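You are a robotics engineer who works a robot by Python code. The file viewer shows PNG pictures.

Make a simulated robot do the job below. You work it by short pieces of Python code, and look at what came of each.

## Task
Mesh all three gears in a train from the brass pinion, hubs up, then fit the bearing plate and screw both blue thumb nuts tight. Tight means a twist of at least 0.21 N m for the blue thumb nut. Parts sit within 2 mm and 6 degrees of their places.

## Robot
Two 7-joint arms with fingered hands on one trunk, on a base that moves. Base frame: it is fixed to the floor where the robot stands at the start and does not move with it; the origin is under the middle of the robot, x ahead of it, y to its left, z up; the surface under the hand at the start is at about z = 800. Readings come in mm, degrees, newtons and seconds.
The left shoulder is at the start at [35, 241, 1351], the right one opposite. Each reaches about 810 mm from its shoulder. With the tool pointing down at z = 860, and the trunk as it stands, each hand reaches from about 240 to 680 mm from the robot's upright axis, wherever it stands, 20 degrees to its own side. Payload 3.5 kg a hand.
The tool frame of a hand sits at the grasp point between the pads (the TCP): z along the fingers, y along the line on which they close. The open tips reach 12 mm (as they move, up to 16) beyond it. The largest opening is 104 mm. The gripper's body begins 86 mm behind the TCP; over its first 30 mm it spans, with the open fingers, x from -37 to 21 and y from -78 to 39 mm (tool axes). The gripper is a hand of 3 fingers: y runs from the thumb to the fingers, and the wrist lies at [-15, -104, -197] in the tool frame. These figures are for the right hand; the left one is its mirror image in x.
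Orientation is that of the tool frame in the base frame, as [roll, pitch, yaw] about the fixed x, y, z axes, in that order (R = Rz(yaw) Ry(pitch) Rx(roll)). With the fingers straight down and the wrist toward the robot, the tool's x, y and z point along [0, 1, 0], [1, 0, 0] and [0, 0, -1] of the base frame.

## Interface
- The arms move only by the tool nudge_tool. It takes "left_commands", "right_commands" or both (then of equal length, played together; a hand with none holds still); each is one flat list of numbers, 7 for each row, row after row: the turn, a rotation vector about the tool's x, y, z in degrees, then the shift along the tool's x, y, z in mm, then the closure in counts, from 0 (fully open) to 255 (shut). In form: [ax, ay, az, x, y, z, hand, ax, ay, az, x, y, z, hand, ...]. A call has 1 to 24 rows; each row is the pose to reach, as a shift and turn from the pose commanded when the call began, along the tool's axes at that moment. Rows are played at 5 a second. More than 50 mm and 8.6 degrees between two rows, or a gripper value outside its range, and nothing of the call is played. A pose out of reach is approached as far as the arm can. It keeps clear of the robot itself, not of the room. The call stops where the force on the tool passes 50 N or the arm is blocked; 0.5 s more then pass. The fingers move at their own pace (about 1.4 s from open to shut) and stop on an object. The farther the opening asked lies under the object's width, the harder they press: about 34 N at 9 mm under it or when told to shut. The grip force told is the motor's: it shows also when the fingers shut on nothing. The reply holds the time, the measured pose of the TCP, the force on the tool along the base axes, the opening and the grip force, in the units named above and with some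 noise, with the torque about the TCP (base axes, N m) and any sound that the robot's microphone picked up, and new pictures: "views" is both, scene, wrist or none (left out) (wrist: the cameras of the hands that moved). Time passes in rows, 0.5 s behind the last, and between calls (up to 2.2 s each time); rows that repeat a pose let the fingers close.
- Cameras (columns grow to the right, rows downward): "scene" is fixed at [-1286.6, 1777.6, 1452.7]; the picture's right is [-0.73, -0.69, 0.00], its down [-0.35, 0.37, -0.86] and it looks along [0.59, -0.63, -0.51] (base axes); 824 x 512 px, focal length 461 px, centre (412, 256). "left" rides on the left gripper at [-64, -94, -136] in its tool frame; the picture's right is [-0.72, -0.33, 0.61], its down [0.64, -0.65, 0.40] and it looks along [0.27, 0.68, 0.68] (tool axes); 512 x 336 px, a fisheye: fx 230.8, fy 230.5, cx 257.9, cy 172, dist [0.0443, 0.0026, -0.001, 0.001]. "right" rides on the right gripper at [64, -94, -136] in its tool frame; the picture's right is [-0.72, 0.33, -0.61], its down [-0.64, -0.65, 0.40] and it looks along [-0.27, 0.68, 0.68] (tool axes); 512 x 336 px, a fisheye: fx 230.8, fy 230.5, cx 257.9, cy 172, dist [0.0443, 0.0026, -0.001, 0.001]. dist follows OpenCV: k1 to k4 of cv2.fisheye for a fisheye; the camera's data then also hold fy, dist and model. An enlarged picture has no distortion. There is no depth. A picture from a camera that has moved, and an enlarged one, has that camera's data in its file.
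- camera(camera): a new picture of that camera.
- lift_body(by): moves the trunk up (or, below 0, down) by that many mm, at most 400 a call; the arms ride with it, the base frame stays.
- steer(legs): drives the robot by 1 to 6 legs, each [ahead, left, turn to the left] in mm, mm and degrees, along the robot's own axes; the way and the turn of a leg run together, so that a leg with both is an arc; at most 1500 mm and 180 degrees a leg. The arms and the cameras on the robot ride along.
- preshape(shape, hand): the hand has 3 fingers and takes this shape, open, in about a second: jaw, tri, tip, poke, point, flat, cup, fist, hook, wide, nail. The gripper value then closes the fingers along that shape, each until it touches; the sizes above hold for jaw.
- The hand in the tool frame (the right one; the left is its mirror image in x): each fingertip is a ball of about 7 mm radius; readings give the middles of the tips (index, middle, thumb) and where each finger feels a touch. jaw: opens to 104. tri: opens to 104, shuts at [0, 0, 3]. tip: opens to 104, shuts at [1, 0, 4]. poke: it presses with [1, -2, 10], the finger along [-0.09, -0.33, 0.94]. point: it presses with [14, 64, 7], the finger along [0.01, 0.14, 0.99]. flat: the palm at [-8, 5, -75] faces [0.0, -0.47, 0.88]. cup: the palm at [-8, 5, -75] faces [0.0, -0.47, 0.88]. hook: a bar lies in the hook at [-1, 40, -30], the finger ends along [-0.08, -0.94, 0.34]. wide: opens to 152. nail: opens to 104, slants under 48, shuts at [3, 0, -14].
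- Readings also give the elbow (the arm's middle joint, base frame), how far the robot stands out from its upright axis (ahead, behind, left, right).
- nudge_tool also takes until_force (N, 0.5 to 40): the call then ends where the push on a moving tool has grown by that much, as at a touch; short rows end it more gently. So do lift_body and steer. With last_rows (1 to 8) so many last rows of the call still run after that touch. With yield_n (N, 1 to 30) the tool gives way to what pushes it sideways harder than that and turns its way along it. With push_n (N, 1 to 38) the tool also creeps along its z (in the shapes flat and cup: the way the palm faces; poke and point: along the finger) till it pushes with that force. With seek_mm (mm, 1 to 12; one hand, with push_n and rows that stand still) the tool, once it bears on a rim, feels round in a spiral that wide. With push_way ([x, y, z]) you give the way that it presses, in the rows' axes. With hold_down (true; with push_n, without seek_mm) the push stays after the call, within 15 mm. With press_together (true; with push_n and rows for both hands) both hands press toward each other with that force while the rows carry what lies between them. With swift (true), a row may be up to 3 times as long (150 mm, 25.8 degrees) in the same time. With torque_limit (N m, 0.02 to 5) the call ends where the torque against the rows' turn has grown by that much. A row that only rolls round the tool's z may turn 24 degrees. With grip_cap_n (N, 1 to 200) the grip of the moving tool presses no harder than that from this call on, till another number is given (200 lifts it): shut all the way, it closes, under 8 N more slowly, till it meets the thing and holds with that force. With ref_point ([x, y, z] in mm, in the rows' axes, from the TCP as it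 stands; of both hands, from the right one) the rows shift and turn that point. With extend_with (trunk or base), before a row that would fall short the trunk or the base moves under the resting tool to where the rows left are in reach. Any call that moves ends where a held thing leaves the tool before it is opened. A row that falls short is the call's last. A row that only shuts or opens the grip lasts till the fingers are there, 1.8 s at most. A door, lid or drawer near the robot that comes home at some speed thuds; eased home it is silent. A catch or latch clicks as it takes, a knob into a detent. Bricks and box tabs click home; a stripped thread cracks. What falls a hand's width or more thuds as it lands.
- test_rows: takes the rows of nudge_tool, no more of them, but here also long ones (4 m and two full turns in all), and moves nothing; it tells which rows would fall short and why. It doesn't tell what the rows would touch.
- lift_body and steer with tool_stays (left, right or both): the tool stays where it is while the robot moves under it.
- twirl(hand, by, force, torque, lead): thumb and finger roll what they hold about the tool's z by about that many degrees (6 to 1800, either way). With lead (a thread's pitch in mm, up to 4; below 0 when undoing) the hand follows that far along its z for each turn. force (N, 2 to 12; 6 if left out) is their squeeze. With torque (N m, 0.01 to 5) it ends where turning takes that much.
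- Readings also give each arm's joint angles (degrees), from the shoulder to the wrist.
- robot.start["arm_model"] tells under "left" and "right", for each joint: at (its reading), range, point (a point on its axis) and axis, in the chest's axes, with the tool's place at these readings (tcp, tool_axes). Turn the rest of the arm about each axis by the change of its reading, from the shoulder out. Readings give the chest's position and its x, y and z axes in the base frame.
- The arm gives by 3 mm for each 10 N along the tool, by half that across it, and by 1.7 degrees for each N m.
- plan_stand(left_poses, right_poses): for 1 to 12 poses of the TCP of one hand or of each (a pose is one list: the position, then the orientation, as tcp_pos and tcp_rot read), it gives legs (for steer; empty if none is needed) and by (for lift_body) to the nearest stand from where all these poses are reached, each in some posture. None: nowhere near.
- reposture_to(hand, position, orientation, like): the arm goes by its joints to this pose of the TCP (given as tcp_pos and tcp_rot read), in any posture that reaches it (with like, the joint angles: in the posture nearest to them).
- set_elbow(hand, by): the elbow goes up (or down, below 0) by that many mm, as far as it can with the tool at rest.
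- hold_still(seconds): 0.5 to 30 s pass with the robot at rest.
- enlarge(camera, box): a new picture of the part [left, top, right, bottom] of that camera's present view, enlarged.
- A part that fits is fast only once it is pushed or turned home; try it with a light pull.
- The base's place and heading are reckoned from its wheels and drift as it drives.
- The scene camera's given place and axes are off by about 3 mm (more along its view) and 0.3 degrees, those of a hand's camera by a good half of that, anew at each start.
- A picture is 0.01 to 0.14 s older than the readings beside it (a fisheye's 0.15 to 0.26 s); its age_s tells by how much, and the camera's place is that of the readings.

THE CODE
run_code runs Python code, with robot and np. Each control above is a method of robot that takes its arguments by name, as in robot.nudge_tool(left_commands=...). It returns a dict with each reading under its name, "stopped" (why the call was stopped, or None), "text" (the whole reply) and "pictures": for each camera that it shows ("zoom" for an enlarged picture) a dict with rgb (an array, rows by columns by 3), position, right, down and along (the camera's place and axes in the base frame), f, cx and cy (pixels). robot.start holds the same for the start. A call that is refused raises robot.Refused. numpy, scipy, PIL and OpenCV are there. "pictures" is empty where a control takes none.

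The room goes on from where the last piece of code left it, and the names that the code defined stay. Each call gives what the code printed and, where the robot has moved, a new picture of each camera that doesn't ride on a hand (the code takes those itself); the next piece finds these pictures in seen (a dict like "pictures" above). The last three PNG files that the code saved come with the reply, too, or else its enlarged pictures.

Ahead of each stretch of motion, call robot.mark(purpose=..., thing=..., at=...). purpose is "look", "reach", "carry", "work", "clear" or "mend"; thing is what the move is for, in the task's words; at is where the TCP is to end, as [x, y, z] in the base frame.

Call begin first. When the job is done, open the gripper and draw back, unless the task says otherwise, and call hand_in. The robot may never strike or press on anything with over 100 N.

Request:
begin()

```text
The code runs in /workdir/runs/start0.
time_s: 0.0
left_tcp_pos: [400.1, 94.0, 1099.5]
left_tcp_rot: [-179.9, -0.1, 90.0]
left_contact_force: [-0.2, -0.3, 0.4]
left_moment: [-0.01, 0.0, 0.01]
left_opening: 103.7
left_finger_force: 0.0
left_shape: jaw
left_fingertips: [[-6.3, 57.8, 3.2], [11.5, 59.3, 4.1], [-0.4, -58.7, 2.2]]
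left_joint angles: [20.2, -5.8, -26.9, 130.5, -14.9, -114.9, 17.8]
left_elbow: [151.0, 197.1, 1074.0]
right_tcp_pos: [365.0, -257.4, 1088.4]
right_tcp_rot: [180.0, 0.0, 90.0]
right_contact_force: [0.4, -0.7, 0.0]
right_moment: [0.04, -0.01, -0.02]
right_opening: 103.7
right_finger_force: 0.0
right_shape: jaw
right_fingertips: [[6.0, 58.4, 3.2], [-10.6, 58.9, 4.2], [0.4, -58.6, 1.7]]
right_joint angles: [8.3, 24.0, -2.0, 143.5, 20.4, -108.5, 21.4]
right_elbow: [89.1, -361.1, 1077.1]
trunk travel left (down, up): [-446.0, 308.0]
robot x, y, heading: [1.9, 1.9, 0.1]
stands out: [475.0, 240.0, 298.0, 427.0]
chest position: [14.6, 0.0, 1351.8]
chest axes: [[0.9992, 0.0, -0.0406], [0.0, 1.0, 0.0], [0.0406, 0.0, 0.9992]]
at 0 s; pictures: scene
```

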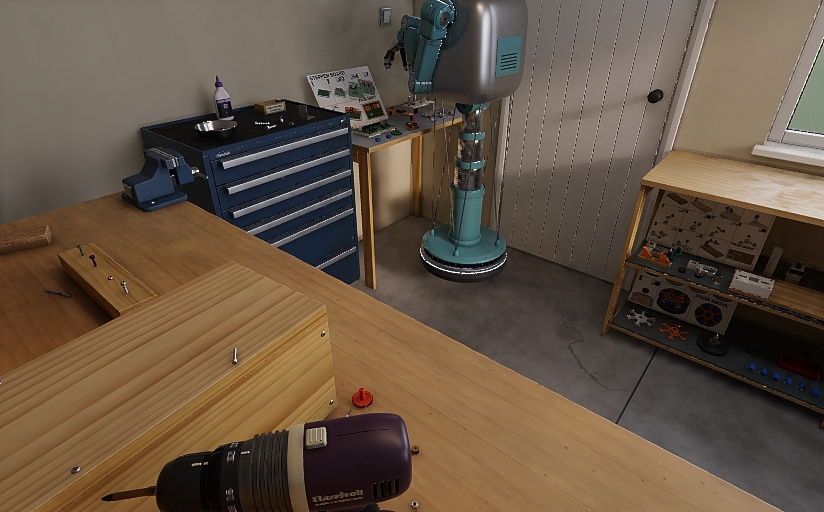

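```python
from PIL import Image
import cv2, json
print(robot.start.keys())
print(json.dumps(robot.start["arm_model"]))
def save(p,name,scale=1):
    im=Image.fromarray(p['rgb'])
    if scale!=1: im=im.resize((int(im.width*scale),int(im.height*scale)),Image.LANCZOS)
    im.save(name)
r=robot.enlarge(camera='scene',box=[340,60,480,160]); print(r['text']); save(r['pictures']['zoom'],'z.png')
rl=robot.camera(camera='left'); save(rl['pictures']['left'],'l.png',2)
rr=robot.camera(camera='right'); save(rr['pictures']['right'],'r.png',2)
print(rl['text'])
print({k:v for k,v in rl['pictures']['left'].items() if k!='rgb'})
```

```text
dict_keys(['stopped', 'text', 'time_s', 'left_tcp_pos', 'left_tcp_rot', 'left_contact_force', 'left_moment', 'left_opening', 'left_finger_force', 'left_shape', 'left_fingertips', 'left_joint angles', 'left_elbow', 'right_tcp_pos', 'right_tcp_rot', 'right_contact_force', 'right_moment', 'right_opening', 'right_finger_force', 'right_shape', 'right_fingertips', 'right_joint angles', 'right_elbow', 'trunk travel left (down, up)', 'robot x, y, heading', 'stands out', 'chest position', 'chest axes', 'pictures', 'arm_model'])
{"left": {"at": [20.16, -5.76, -26.94, 130.51, -14.9, -114.86, 17.8], "range": [[-66.0, 170.0], [-23.0, 147.0], [-147.0, 147.0], [2.0, 144.0], [-164.0, 164.0], [-115.0, 115.0], [-172.0, 172.0]], "point": [[20.0, 173.5, 0.0], [20.0, 240.5, 0.0], [51.0, 231.4, -84.5], [147.0, 197.3, -271.6], [205.6, 162.0, -207.8], [281.6, 109.4, -42.6], [316.5, 109.4, -85.1]], "axis": [[0.0, -1.0, 0.0], [0.9388, 0.0, 0.3446], [-0.3428, 0.1004, 0.934], [-0.4561, -0.887, -0.0721], [-0.4017, 0.2775, -0.8727], [-0.2366, -0.9521, -0.1938], [-0.6338, 0.0, 0.7735]], "slides": [false, false, false, false, false, false, false], "tcp": [394.0, 94.3, -235.4], "tool_axes":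 [[0.0, 1.0, 0.0], [0.9992, 0.0, 0.0406], [0.0406, 0.0, -0.9992]]}, "right": {"at": [8.32, 23.98, -1.99, 143.54, 20.39, -108.46, 21.35], "range": [[-66.0, 170.0], [-23.0, 147.0], [-147.0, 147.0], [2.0, 144.0], [-164.0, 164.0], [-115.0, 115.0], [-172.0, 172.0]], "point": [[20.0, -173.5, 0.0], [20.0, -240.5, 0.0], [32.0, -277.3, -81.8], [88.3, -362.2, -268.9], [156.5, -337.6, -209.6], [247.8, -272.1, -57.3], [282.7, -272.1, -99.8]], "axis": [[0.0, -1.0, 0.0], [-0.9895, 0.0, -0.1447], [0.1322, -0.4064, -0.9041], [-0.0243, -0.9131, 0.4069], [0.4825, 0.3458, 0.8048], [0.2822, -0.9312, 0.2309], [0.6337, 0.0002, -0.7735]], "slides": [false, false, false, false, false, false, false], "tcp": [360.2, -257.0, -250.1], "tool_axes": [[-0.0006, 1.0, -0.0002], [0.9992, 0.0006, 0.0406], [0.0406, -0.0002, -0.9992]]}}
5.12 times; it has an f, cx and cy of its own
taken
{'position': array([ 304.2,   31.2, 1235.8]), 'right': array([-0.3266, -0.7185, -0.6141]), 'down': array([-0.6526,  0.6414, -0.4034]), 'along': array([ 0.6837,  0.269 , -0.6783]), 'f': 230.8, 'cx': 257.9, 'cy': 172.0, 'fy': 230.5, 'dist': array([ 0.0443,  0.0026, -0.001 ,  0.001 ]), 'model': 'fisheye', 'age_s': 0.221}
at 0 s; pictures: z.png, l.png, r.png
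```

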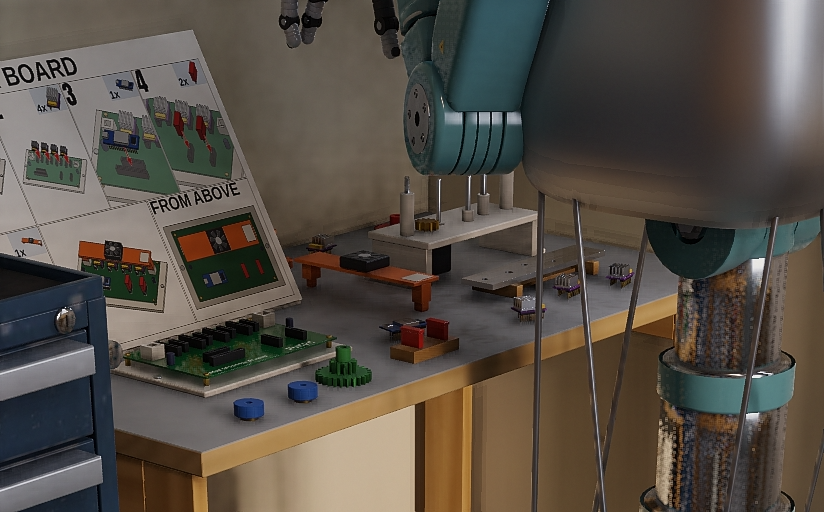

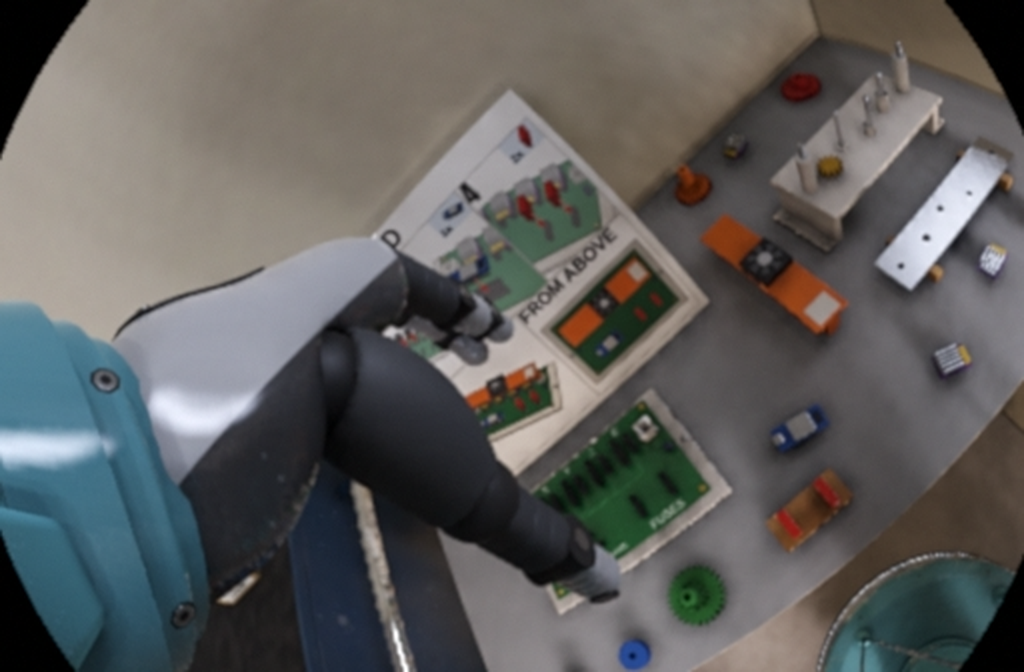

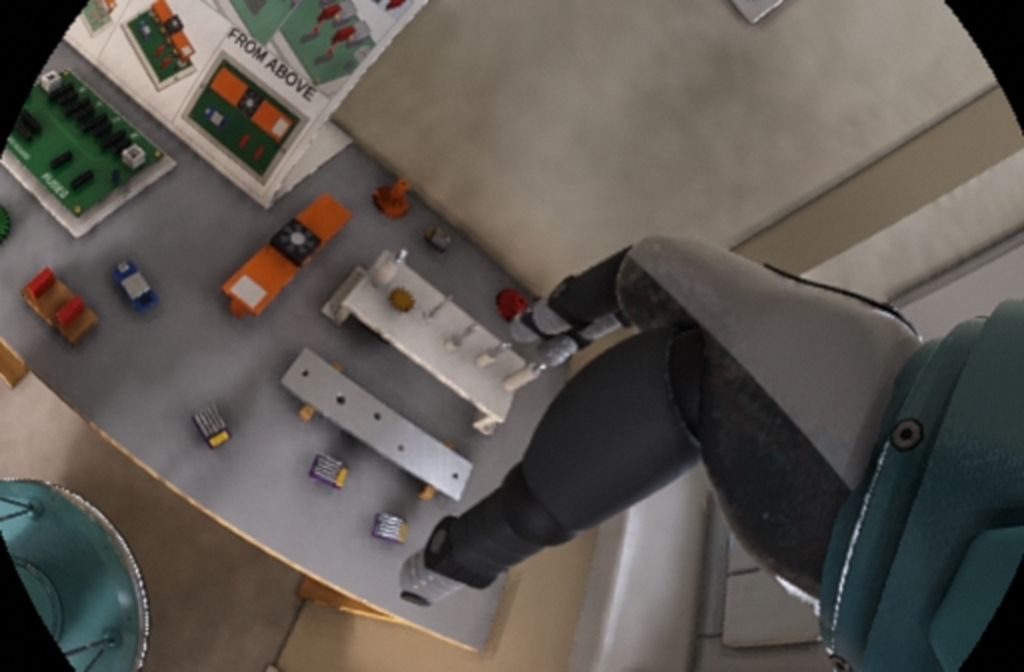

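```python
from scipy.spatial.transform import Rotation as Rot
def ray(p,u,v):
    fx=p['f']; fy=p.get('fy',fx)
    x=(u-p['cx'])/fx; y=(v-p['cy'])/fy
    if p.get('model')=='fisheye':
        rd=np.hypot(x,y); k=p['dist']; th=rd
        for _ in range(20):
            th=rd/(1+k[0]*th**2+k[1]*th**4+k[2]*th**6+k[3]*th**8)
        s=np.sin(th)/max(rd,1e-9); d=np.array([x*s,y*s,np.cos(th)])
    else:
        d=np.array([x,y,1.]); d/=np.linalg.norm(d)
    return np.array(p['position'],float), d[0]*np.array(p['right'])+d[1]*np.array(p['down'])+d[2]*np.array(p['along'])
def proj(p,P):
    P=np.asarray(P,float); D=P-np.array(p['position'])
    x=D@np.array(p['right']); y=D@np.array(p['down']); z=D@np.array(p['along'])
    fx=p['f']; fy=p.get('fy',fx)
    if p.get('model')=='fisheye':
        r=np.hypot(x,y); th=np.arctan2(r,z); k=p['dist']
        rd=th*(1+k[0]*th**2+k[1]*th**4+k[2]*th**6+k[3]*th**8)
        s=rd/np.maximum(r,1e-9)
        return np.stack([p['cx']+fx*x*s,p['cy']+fy*y*s],-1)
    return np.stack([p['cx']+fx*x/z,p['cy']+fy*y/z],-1)
def onz(p,u,v,z):
    o,d=ray(p,u,v); return o+d*(z-o[2])/d[2]
def tri(obs):
    A=np.zeros((3,3)); b=np.zeros(3); rs=[]
    for p,u,v in obs:
        o,d=ray(p,u,v); M=np.eye(3)-np.outer(d,d); A+=M; b+=M@o; rs.append((o,M))
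    X=np.linalg.solve(A,b)
    return X,[round(float(np.linalg.norm(M@(X-o))),2) for o,M in rs]
np.set_printoptions(precision=2,suppress=True,linewidth=160)
L0=rl['pictures']['left']; R0=rr['pictures']['right']
def zoom(cam,box,name=None,scale=1):
    p=robot.enlarge(camera=cam,box=[int(round(b)) for b in box])['pictures']['zoom']
    if name: save(p,name,scale)
    return p
ZL1=zoom('left',[375,10,505,150],'zl.png',2)
ZR1=zoom('right',[135,115,285,255],'zr.png',2)
ZS1=zoom('scene',[395,80,455,120],'zs.png',1.5)
for z in (ZL1,ZR1,ZS1): print({k:v for k,v in z.items() if k!='rgb'},z['rgb'].shape)
```

```text
{'position': array([ 304.2,   31.2, 1235.8]), 'right': array([-0.33, -0.72, -0.61]), 'down': array([-0.65,  0.64, -0.4 ]), 'along': array([ 0.68,  0.27, -0.68]), 'f': 250.9, 'cx': -26.2, 'cy': 537.8, 'age_s': 0.221} (512, 512, 3)
{'position': array([ 269.1, -193.2, 1222.1]), 'right': array([ 0.33, -0.72,  0.61]), 'down': array([-0.65, -0.64, -0.4 ]), 'along': array([ 0.68, -0.27, -0.68]), 'f': 702.7, 'cx': 425.5, 'cy': 208.5, 'age_s': 0.209} (512, 512, 3)
{'position': array([-1286.6,  1777.6,  1452.7]), 'right': array([-0.73, -0.69,  0.  ]), 'down': array([-0.35,  0.37, -0.86]), 'along': array([ 0.59, -0.63, -0.51]), 'f': 5902.7, 'cx': 245.6, 'cy': 2252.8, 'age_s': 0.041} (512, 824, 3)
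at 0 s; pictures: zl.png, zr.png, zs.png
```

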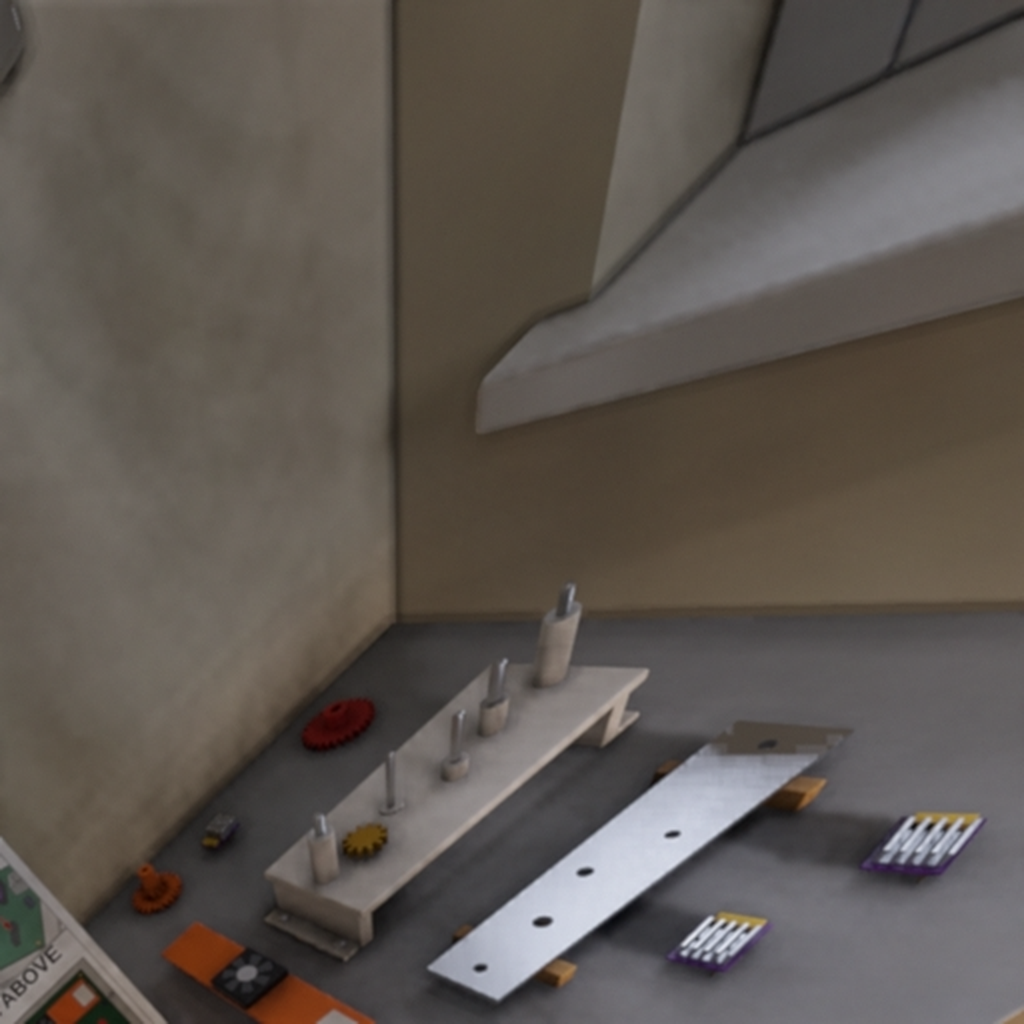

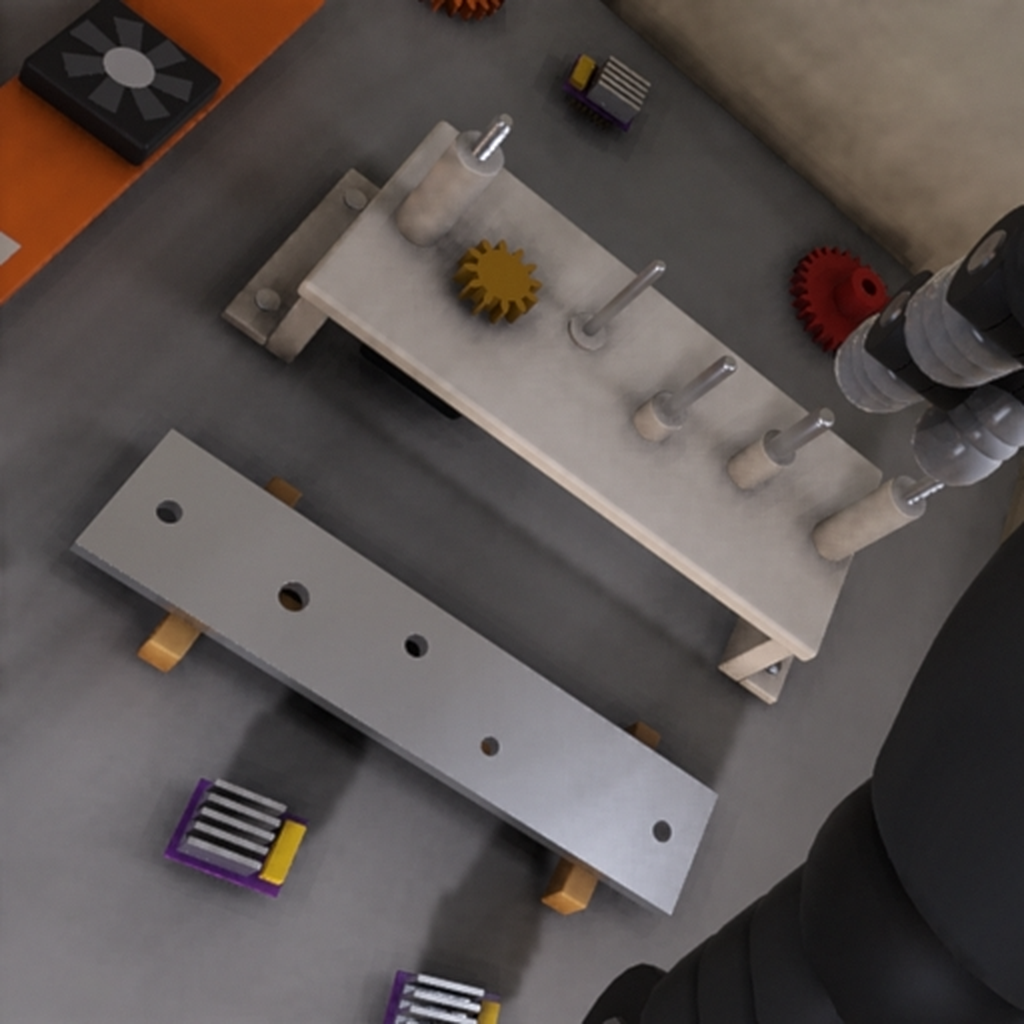

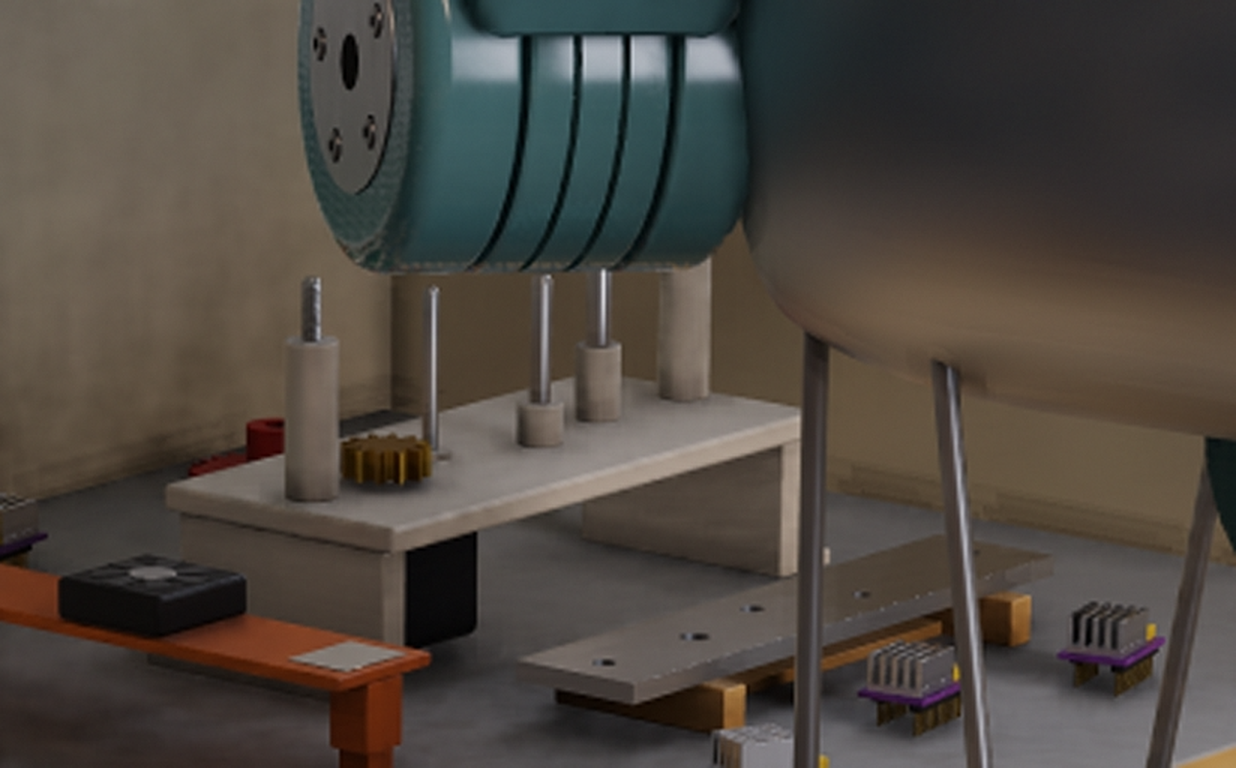

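```python
ZRo=zoom('right',[178,80,216,118],'a.png',1.5)
ZRr=zoom('right',[238,134,276,172],'b.png',1.5)
ZLg=zoom('left',[300,270,380,336],'c.png',2)
for z in (ZRo,ZRr,ZLg): print({k:v for k,v in z.items() if k in('f','cx','cy')},z['rgb'].shape)
```

```text
{'f': 1910.0, 'cx': 793.4, 'cy': 899.9} (512, 512, 3)
{'f': 1910.0, 'cx': 263.0, 'cy': 415.1} (512, 512, 3)
{'f': 1034.7, 'cx': -201.5, 'cy': -458.7} (512, 512, 3)
at 0 s; pictures: a.png, b.png, c.png
```

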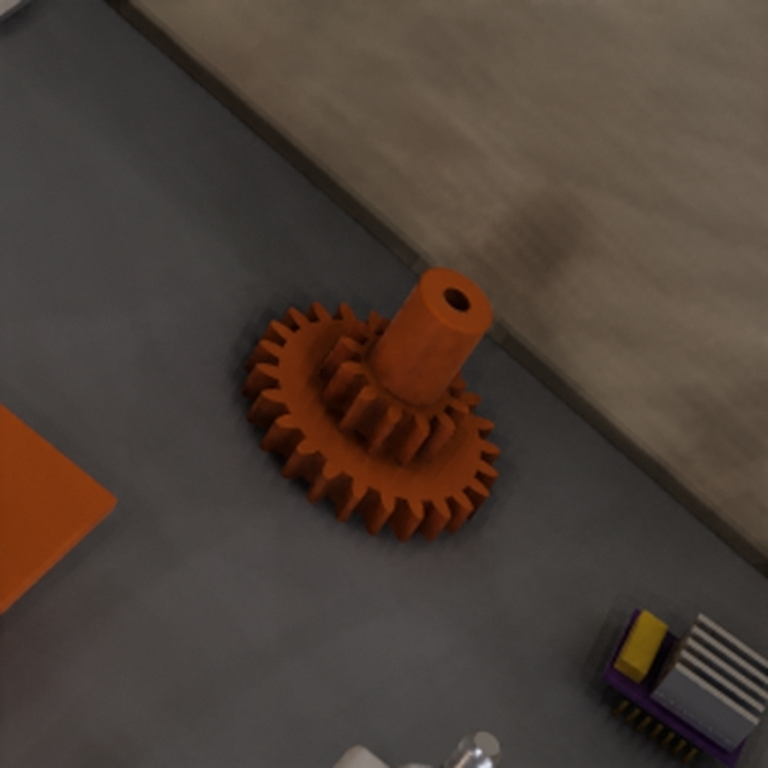

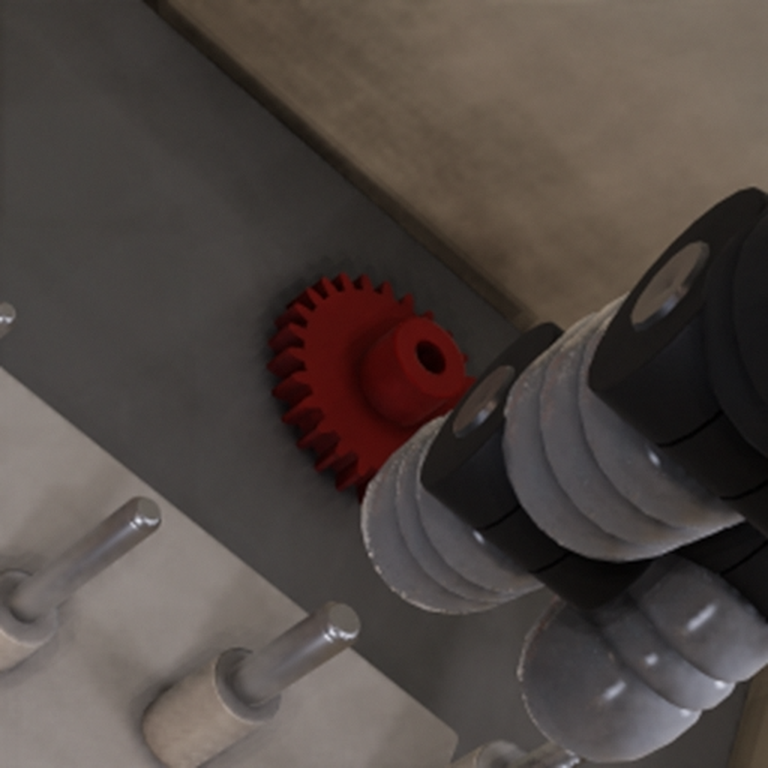

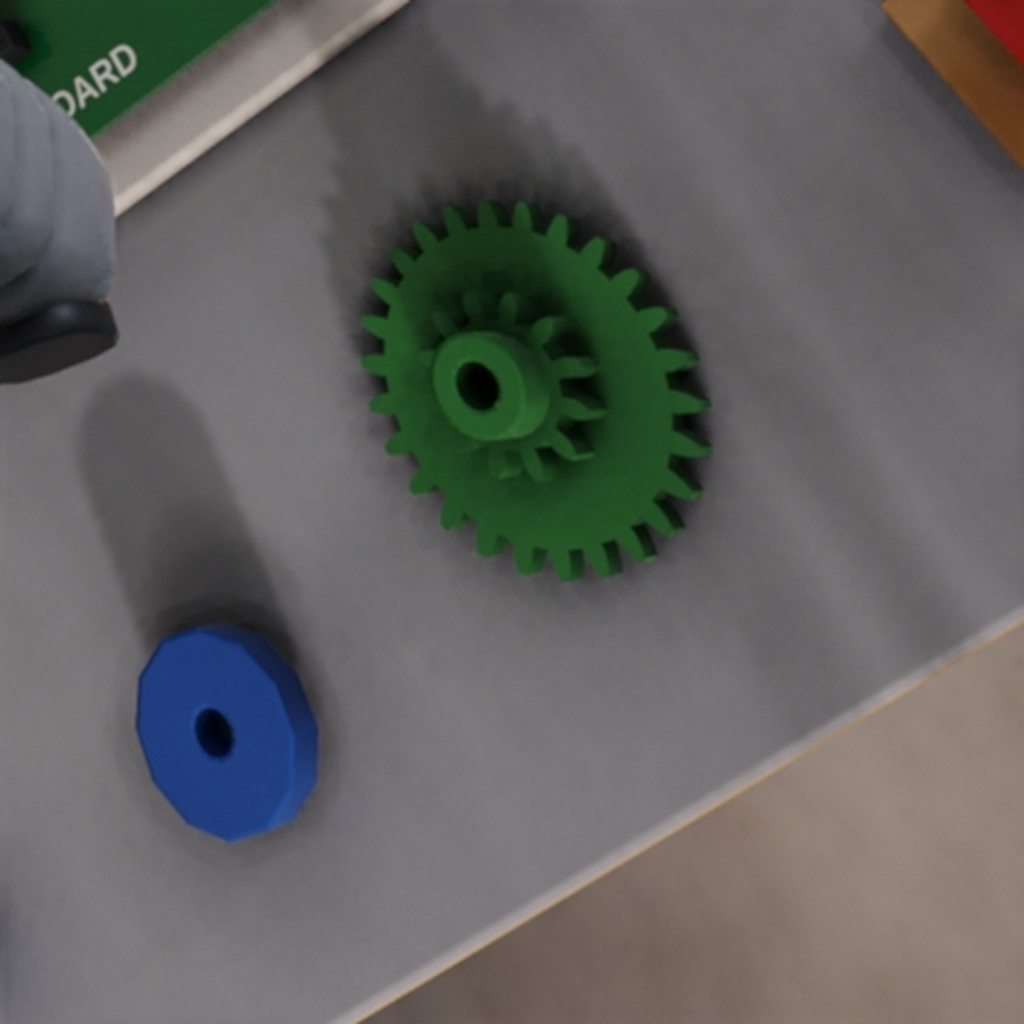

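```python
ZSg=zoom('scene',[374,120,410,146],'a.png',1.5)
ZLo=zoom('left',[328,74,366,112],'b.png',1.5)
ZLr=zoom('left',[382,25,420,63],'c.png',1.5)
for z in (ZSg,ZLo,ZLr): print({k:v for k,v in z.items() if k in('f','cx','cy')},z['rgb'].shape)
```

```text
{'f': 7378.4, 'cx': 732.0, 'cy': 2224.0} (512, 824, 3)
{'f': 1910.0, 'cx': -554.7, 'cy': 976.2} (512, 512, 3)
{'f': 1573.3, 'cx': -996.3, 'cy': 1378.5} (512, 512, 3)
at 0 s; pictures: a.png, b.png, c.png
```

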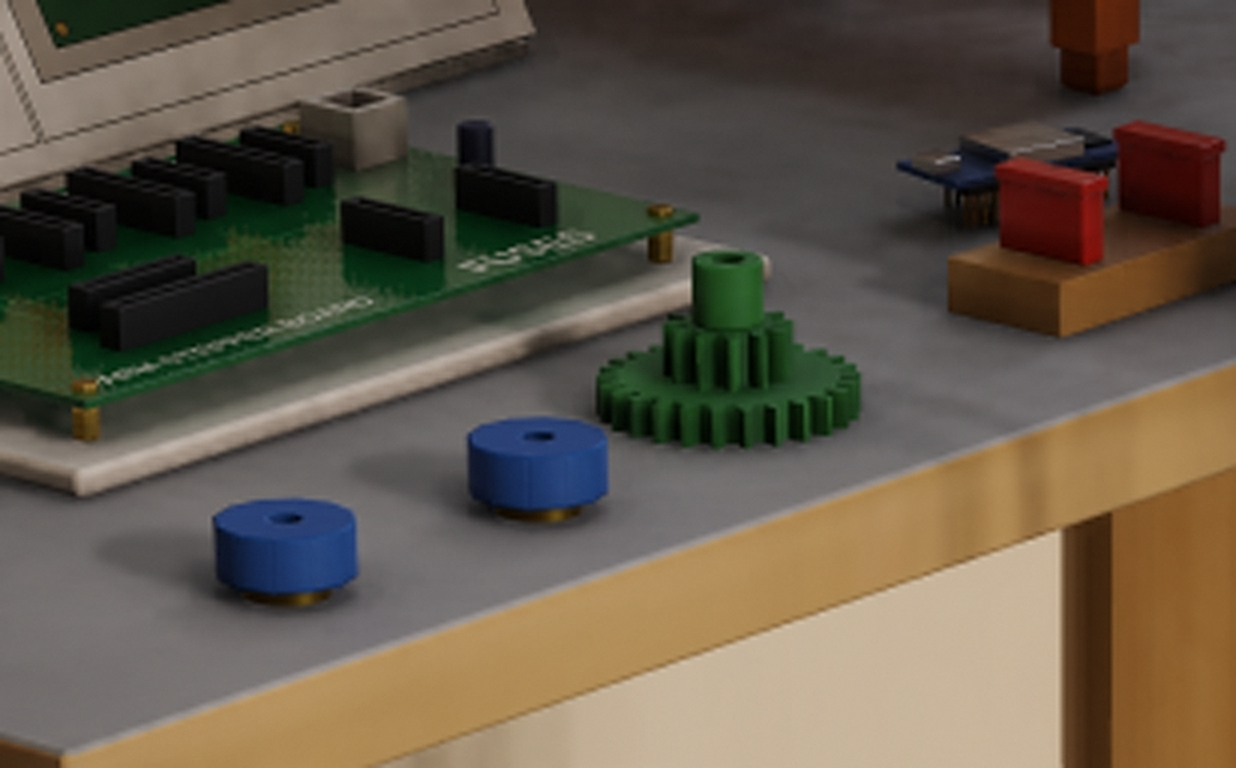

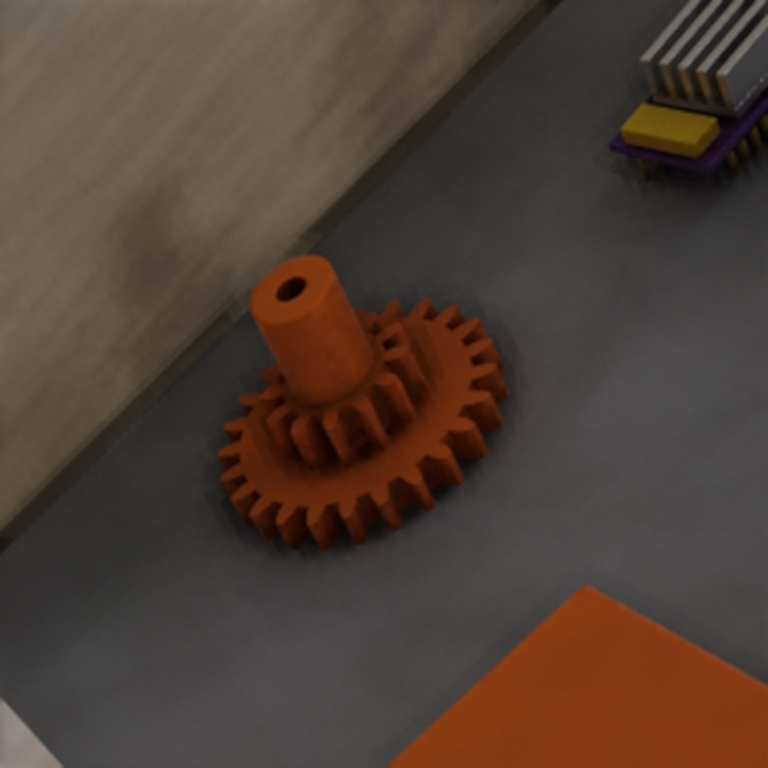

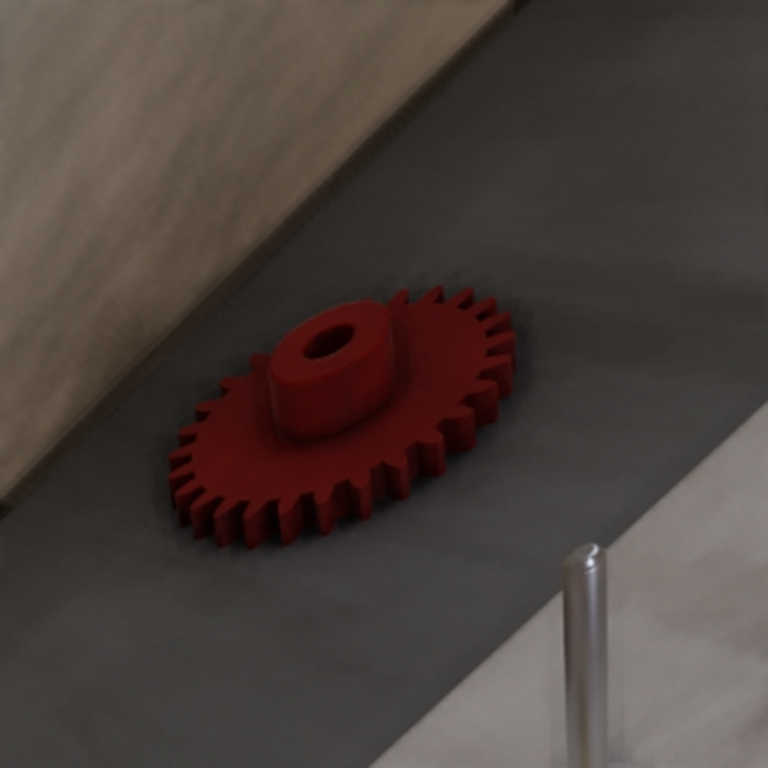

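```python
def px(u,v,s): return ((u+0.5)/s-0.5,(v+0.5)/s-0.5)
def T(*obs):
    return tri([(p,)+px(u,v,s) for p,u,v,s in obs])
print('orange top',T((ZRo,457,300,1.5),(ZLo,291,289,1.5)))
print('red top',T((ZRr,431,356,1.5),(ZLr,329,341,1.5)))
print('green top',T((ZLg,478,386,2),(ZSg,729,259,1.5)))
print('nut1 top',T((ZLg,214,733,2),(ZSg,539,436,1.5)))
for n,a,b in [('studA',(505,121),(322,817)),('s1',(659,266),(392,754)),('s2',(730,363),(460,713)),('s3',(826,416),(503,662)),('studB',(940,485),(570,588)),('pinion',(499,281),(365,838)),
  ('hA',(169,511),(480,967)),('h1',(293,596),(542,921)),('h2',(416,645),(585,871)),('h3',(490,746),(672,834)),('hB',(662,831),(767,744)),
  ('c1',(173,430),(428,968)),('c2',(72,546),(497,999)),('c3',(717,796),(735,721)),('c4',(672,913),(853,731)),('f1',(299,290),(372,908)),('f2',(444,121),(266,873)),('f3',(813,655),(648,669))]:
    print(n,T((ZR1,)+a+(2,),(ZL1,)+b+(2,)))
```

```text
orange top (array([ 727.98, -111.12,  847.04]), [0.79, 0.79])
red top (array([ 737.7 , -329.67,  826.09]), [0.59, 0.59])
green top (array([351.18, 155.91, 837.79]), [3.15, 3.15])
nut1 top (array([329.61, 232.4 , 820.58]), [3.06, 3.06])
studA (array([ 572.55, -175.11,  916.3 ]), [0.54, 0.54])
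s1 (array([ 585.33, -238.28,  902.2 ]), [0.66, 0.66])
s2 (array([ 574.76, -274.74,  901.49]), [0.78, 0.78])
s3 (array([ 583.37, -311.3 ,  903.04]), [0.41, 0.41])
studB (array([ 588.5 , -356.85,  909.37]), [0.45, 0.45])
pinion (array([ 572.91, -205.2 ,  862.03]), [1.58, 1.58])
hA (array([ 461.72, -178.2 ,  823.87]), [1.43, 1.43])
h1 (array([ 463.44, -219.64,  823.22]), [1.41, 1.41])
h2 (array([ 473.82, -257.18,  823.36]), [1.24, 1.24])
h3 (array([ 462.22, -293.67,  822.21]), [1.16, 1.16])
hB (array([ 473.59, -357.25,  821.87]), [1.13, 1.13])
c1 (array([ 482.36, -163.48,  823.  ]), [1.04, 1.04])
c2 (array([ 439.16, -166.16,  821.79]), [2.09, 2.09])
c3 (array([ 497.07, -370.71,  819.65]), [1.39, 1.39])
c4 (array([ 453.43, -373.23,  820.12]), [0.54, 0.54])
f1 (array([ 523.42, -163.72,  860.08]), [2.08, 2.08])
f2 (array([ 616.79, -157.3 ,  853.62]), [0.52, 0.52])
f3 (array([ 543.82, -366.79,  851.79]), [1.1, 1.1])
at 0 s; pictures: none, as the robot has not moved
```

```python
def topview(p,x0,x1,y0,y1,z,res=1.0,grid=50):
    xs=np.arange(x1,x0,-res); ys=np.arange(y1,y0,-res)
    X,Y=np.meshgrid(xs,ys,indexing='ij'); P=np.stack([X,Y,np.full_like(X,z,dtype=float)],-1)
    uv=proj(p,P).astype(np.float32)
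    im=cv2.remap(p['rgb'],uv[...,0],uv[...,1],cv2.INTER_CUBIC)
    if grid:
        for x in np.arange(np.ceil(x0/grid)*grid,x1,grid):
            r=int(round((x1-x)/res)); im[r:r+1,::4]=(255,255,0); cv2.putText(im,str(int(x)),(2,r-2),0,0.4,(255,255,0),1)
        for y in np.arange(np.ceil(y0/grid)*grid,y1,grid):
            c=int(round((y1-y)/res)); im[::4,c:c+1]=(255,255,0); cv2.putText(im,str(int(y)),(c+2,12),0,0.4,(255,255,0),1)
    return im
Image.fromarray(topview(L0,150,900,-650,450,800,1.0)).save('a.png')
Image.fromarray(topview(R0,150,900,-650,450,800,1.0)).save('b.png')
z=zoom('scene',[330,0,560,300],'c.png',1.5); ZS2=z
```

```text
at 0 s; pictures: a.png, b.png, c.png
```

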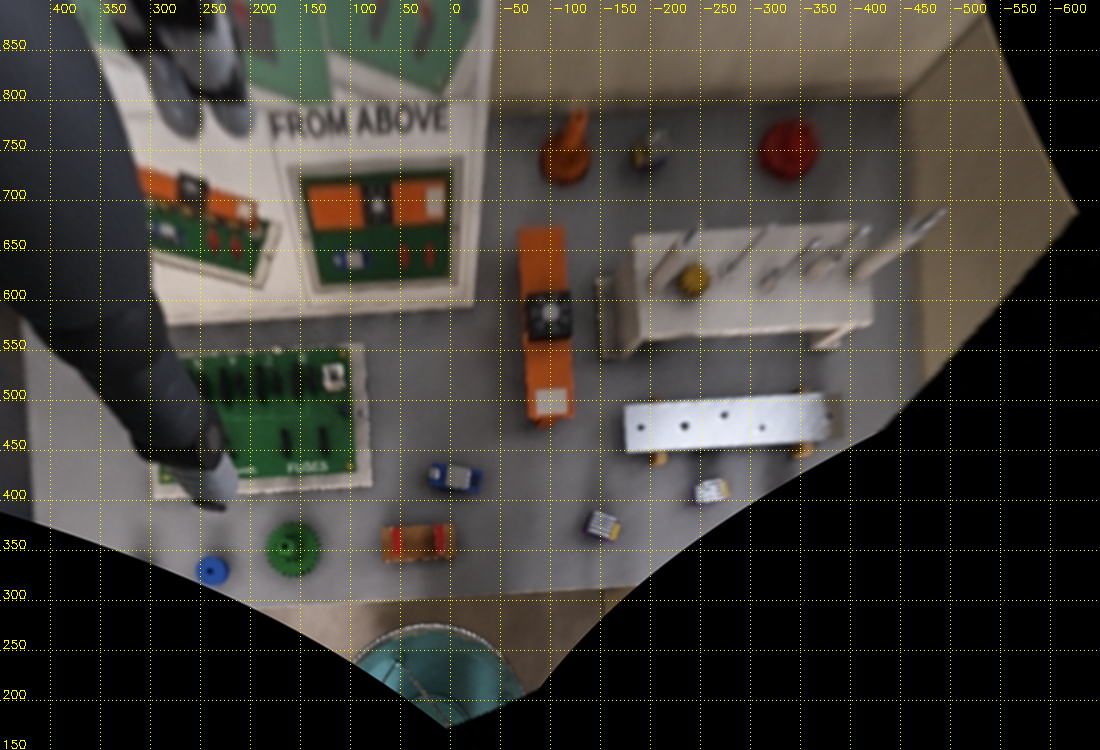

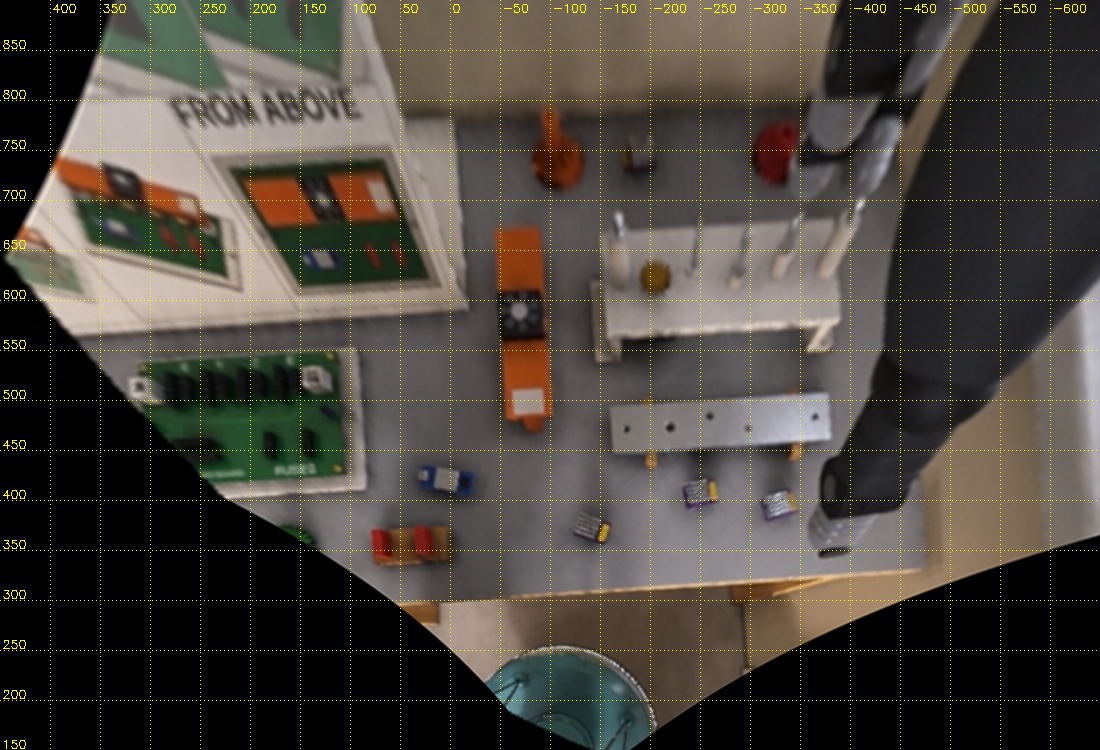

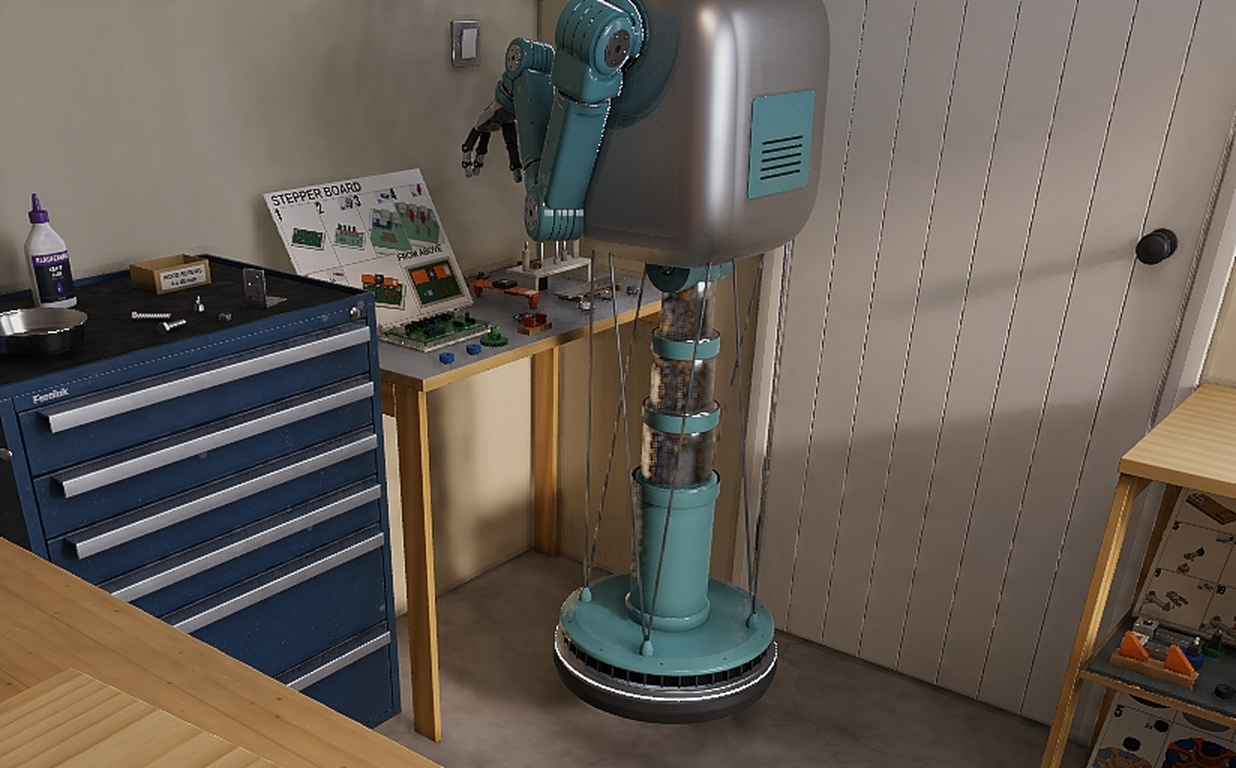

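```python
ZRw=zoom('right',[280,150,420,336],'a.png',1.5)
ZLw=zoom('left',[390,0,512,90],'b.png',1.5)
print(onz(ZL1,*px(395,617,2),800), onz(ZL1,*px(1020,603,2),800),onz(ZL1,*px(85,918,2),800))
print(onz(R0,*px(485,648,2),800), onz(R0,*px(500,580,2),800))
```

```text
[ 808.09 -456.3   800.  ] [ 466.99 -475.19  800.  ] [789.4  -47.08 800.  ]
[ 336.33 -478.26  800.  ] [ 410.16 -464.82  800.  ]
at 0 s; pictures: a.png, b.png
```

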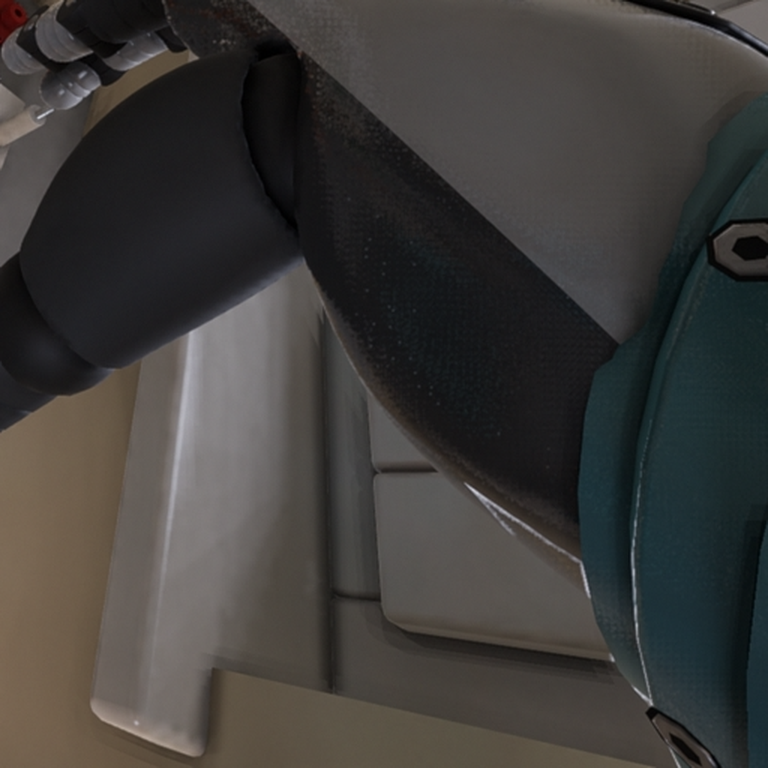

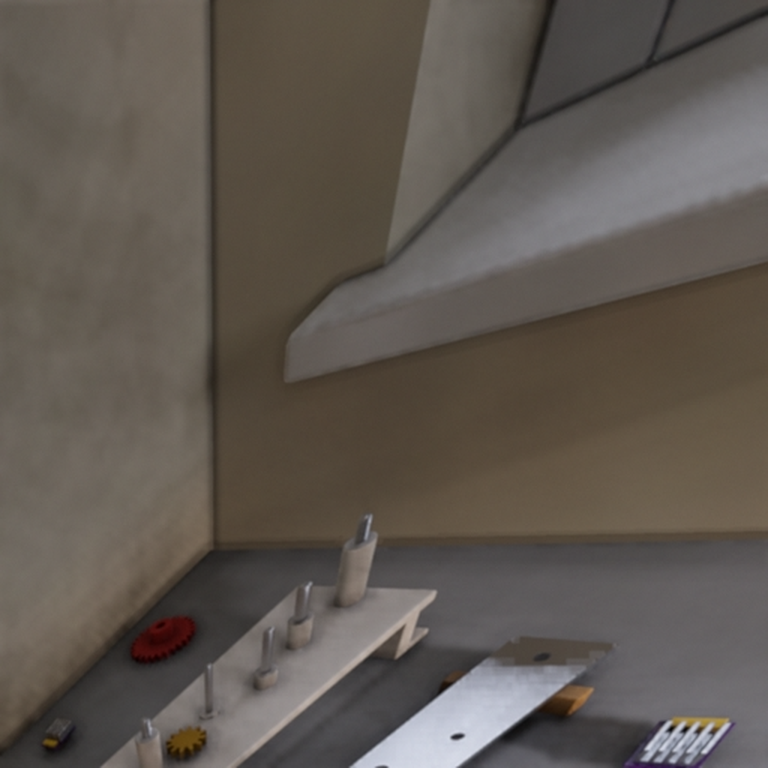

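```python
def plane(p,a,b,s):
    o,d1=ray(p,*px(*a,s)); _,d2=ray(p,*px(*b,s)); n=np.cross(d1,d2); return o,n/np.linalg.norm(n)
def hit(p,a,s,pl):
    o,d=ray(p,*px(*a,s)); return o+d*((pl[0]-o)@pl[1])/(d@pl[1])
plR=plane(ZRw,(140,370),(92,705),1.5); plL=plane(ZLw,(286,382),(768,262),1.5)
print('sill bottom',hit(ZLw,(286,382),1.5,plR),hit(ZRw,(92,705),1.5,plL))
plR=plane(ZRw,(190,340),(137,722),1.5); plL=plane(ZLw,(289,343),(768,195),1.5)
print('sill top',hit(ZLw,(289,343),1.5,plR),hit(ZRw,(137,722),1.5,plL))
wall=(np.array([808,-460,800.]),np.array([-np.sin(np.radians(3.5)),np.cos(np.radians(3.5)),0]))
print('window corner',hit(ZLw,(386,263),1.5,wall),hit(ZRw,(212,668),1.5,wall), 'sill back',hit(ZLw,(338,286),1.5,wall),hit(ZRw,(203,755),1.5,wall))
AM=robot.start['arm_model']
def fk(side,q,chest=None):
    m=AM[side]; R=np.eye(3); t=np.zeros(3); pts=[]
    for i in range(7):
        a=np.array(m['axis'][i]); a=a/np.linalg.norm(a); p=np.array(m['point'][i])
        pts.append(R@p+t)
        Ri=Rot.from_rotvec(a*np.radians(q[i]-m['at'][i])).as_matrix()
        t=R@(p-Ri@p)+t; R=R@Ri
    P=R@np.array(m['tcp'])+t; Rt=R@np.array(m['tool_axes']).T
    pts=np.array(pts)
    if chest is not None:
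        c,C=chest; P=C@P+c; Rt=C@Rt; pts=pts@C.T+c
    return P,Rt,pts
def chest_of(r): return np.array(r['chest position']),np.array(r['chest axes']).T
S=robot.start
for s in('left','right'):
    P,Rt,pts=fk(s,S[s+'_joint angles'],chest_of(S)); print(P,pts, np.linalg.norm(pts[3]-pts[1]),np.linalg.norm(pts[5]-pts[3]))
print(robot.plan_stand(right_poses=[[738,-330,822,180,0,90],[728,-111,840,180,0,90],[585,-238,880,180,0,90]]))
```

```text
sill bottom [ 702.16 -413.09  961.58] [ 303.38 -461.52  944.88]
sill top [ 753.45 -470.22  951.59] [ 302.53 -460.88  970.98]
window corner [ 690.65 -467.18  981.54] [ 330.04 -489.23  980.33] sill back [ 717.75 -465.52  978.79] [ 302.9  -490.89  978.8 ]
[ 398.83   94.29 1100.83] [[  34.58  173.5  1350.99]
 [  34.58  240.5  1350.99]
 [  62.19  231.34 1265.32]
 [ 150.65  197.11 1074.56]
 [ 211.78  161.89 1135.99]
 [ 294.37  109.45 1298.05]
 [ 327.51  109.44 1254.16]] 302.92937003837005 279.79998114151584
[ 364.15 -257.13 1086.9 ] [[  34.58 -173.5  1350.99]
 [  34.58 -240.5  1350.99]
 [  43.22 -277.33 1268.78]
 [  91.81 -362.29 1079.55]
 [ 162.43 -337.68 1135.95]
 [ 260.01 -272.15 1284.3 ]
 [ 293.08 -272.17 1240.35]] 302.96329855537414 279.88615464367433
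{'stopped': None, 'text': 'legs: [[75.0, 0.0, 0.0]]\nby: -300.0', 'legs': [[75.0, 0.0, 0.0]], 'by': -300.0, 'pictures': {}}
at 0 s; pictures: scene
```

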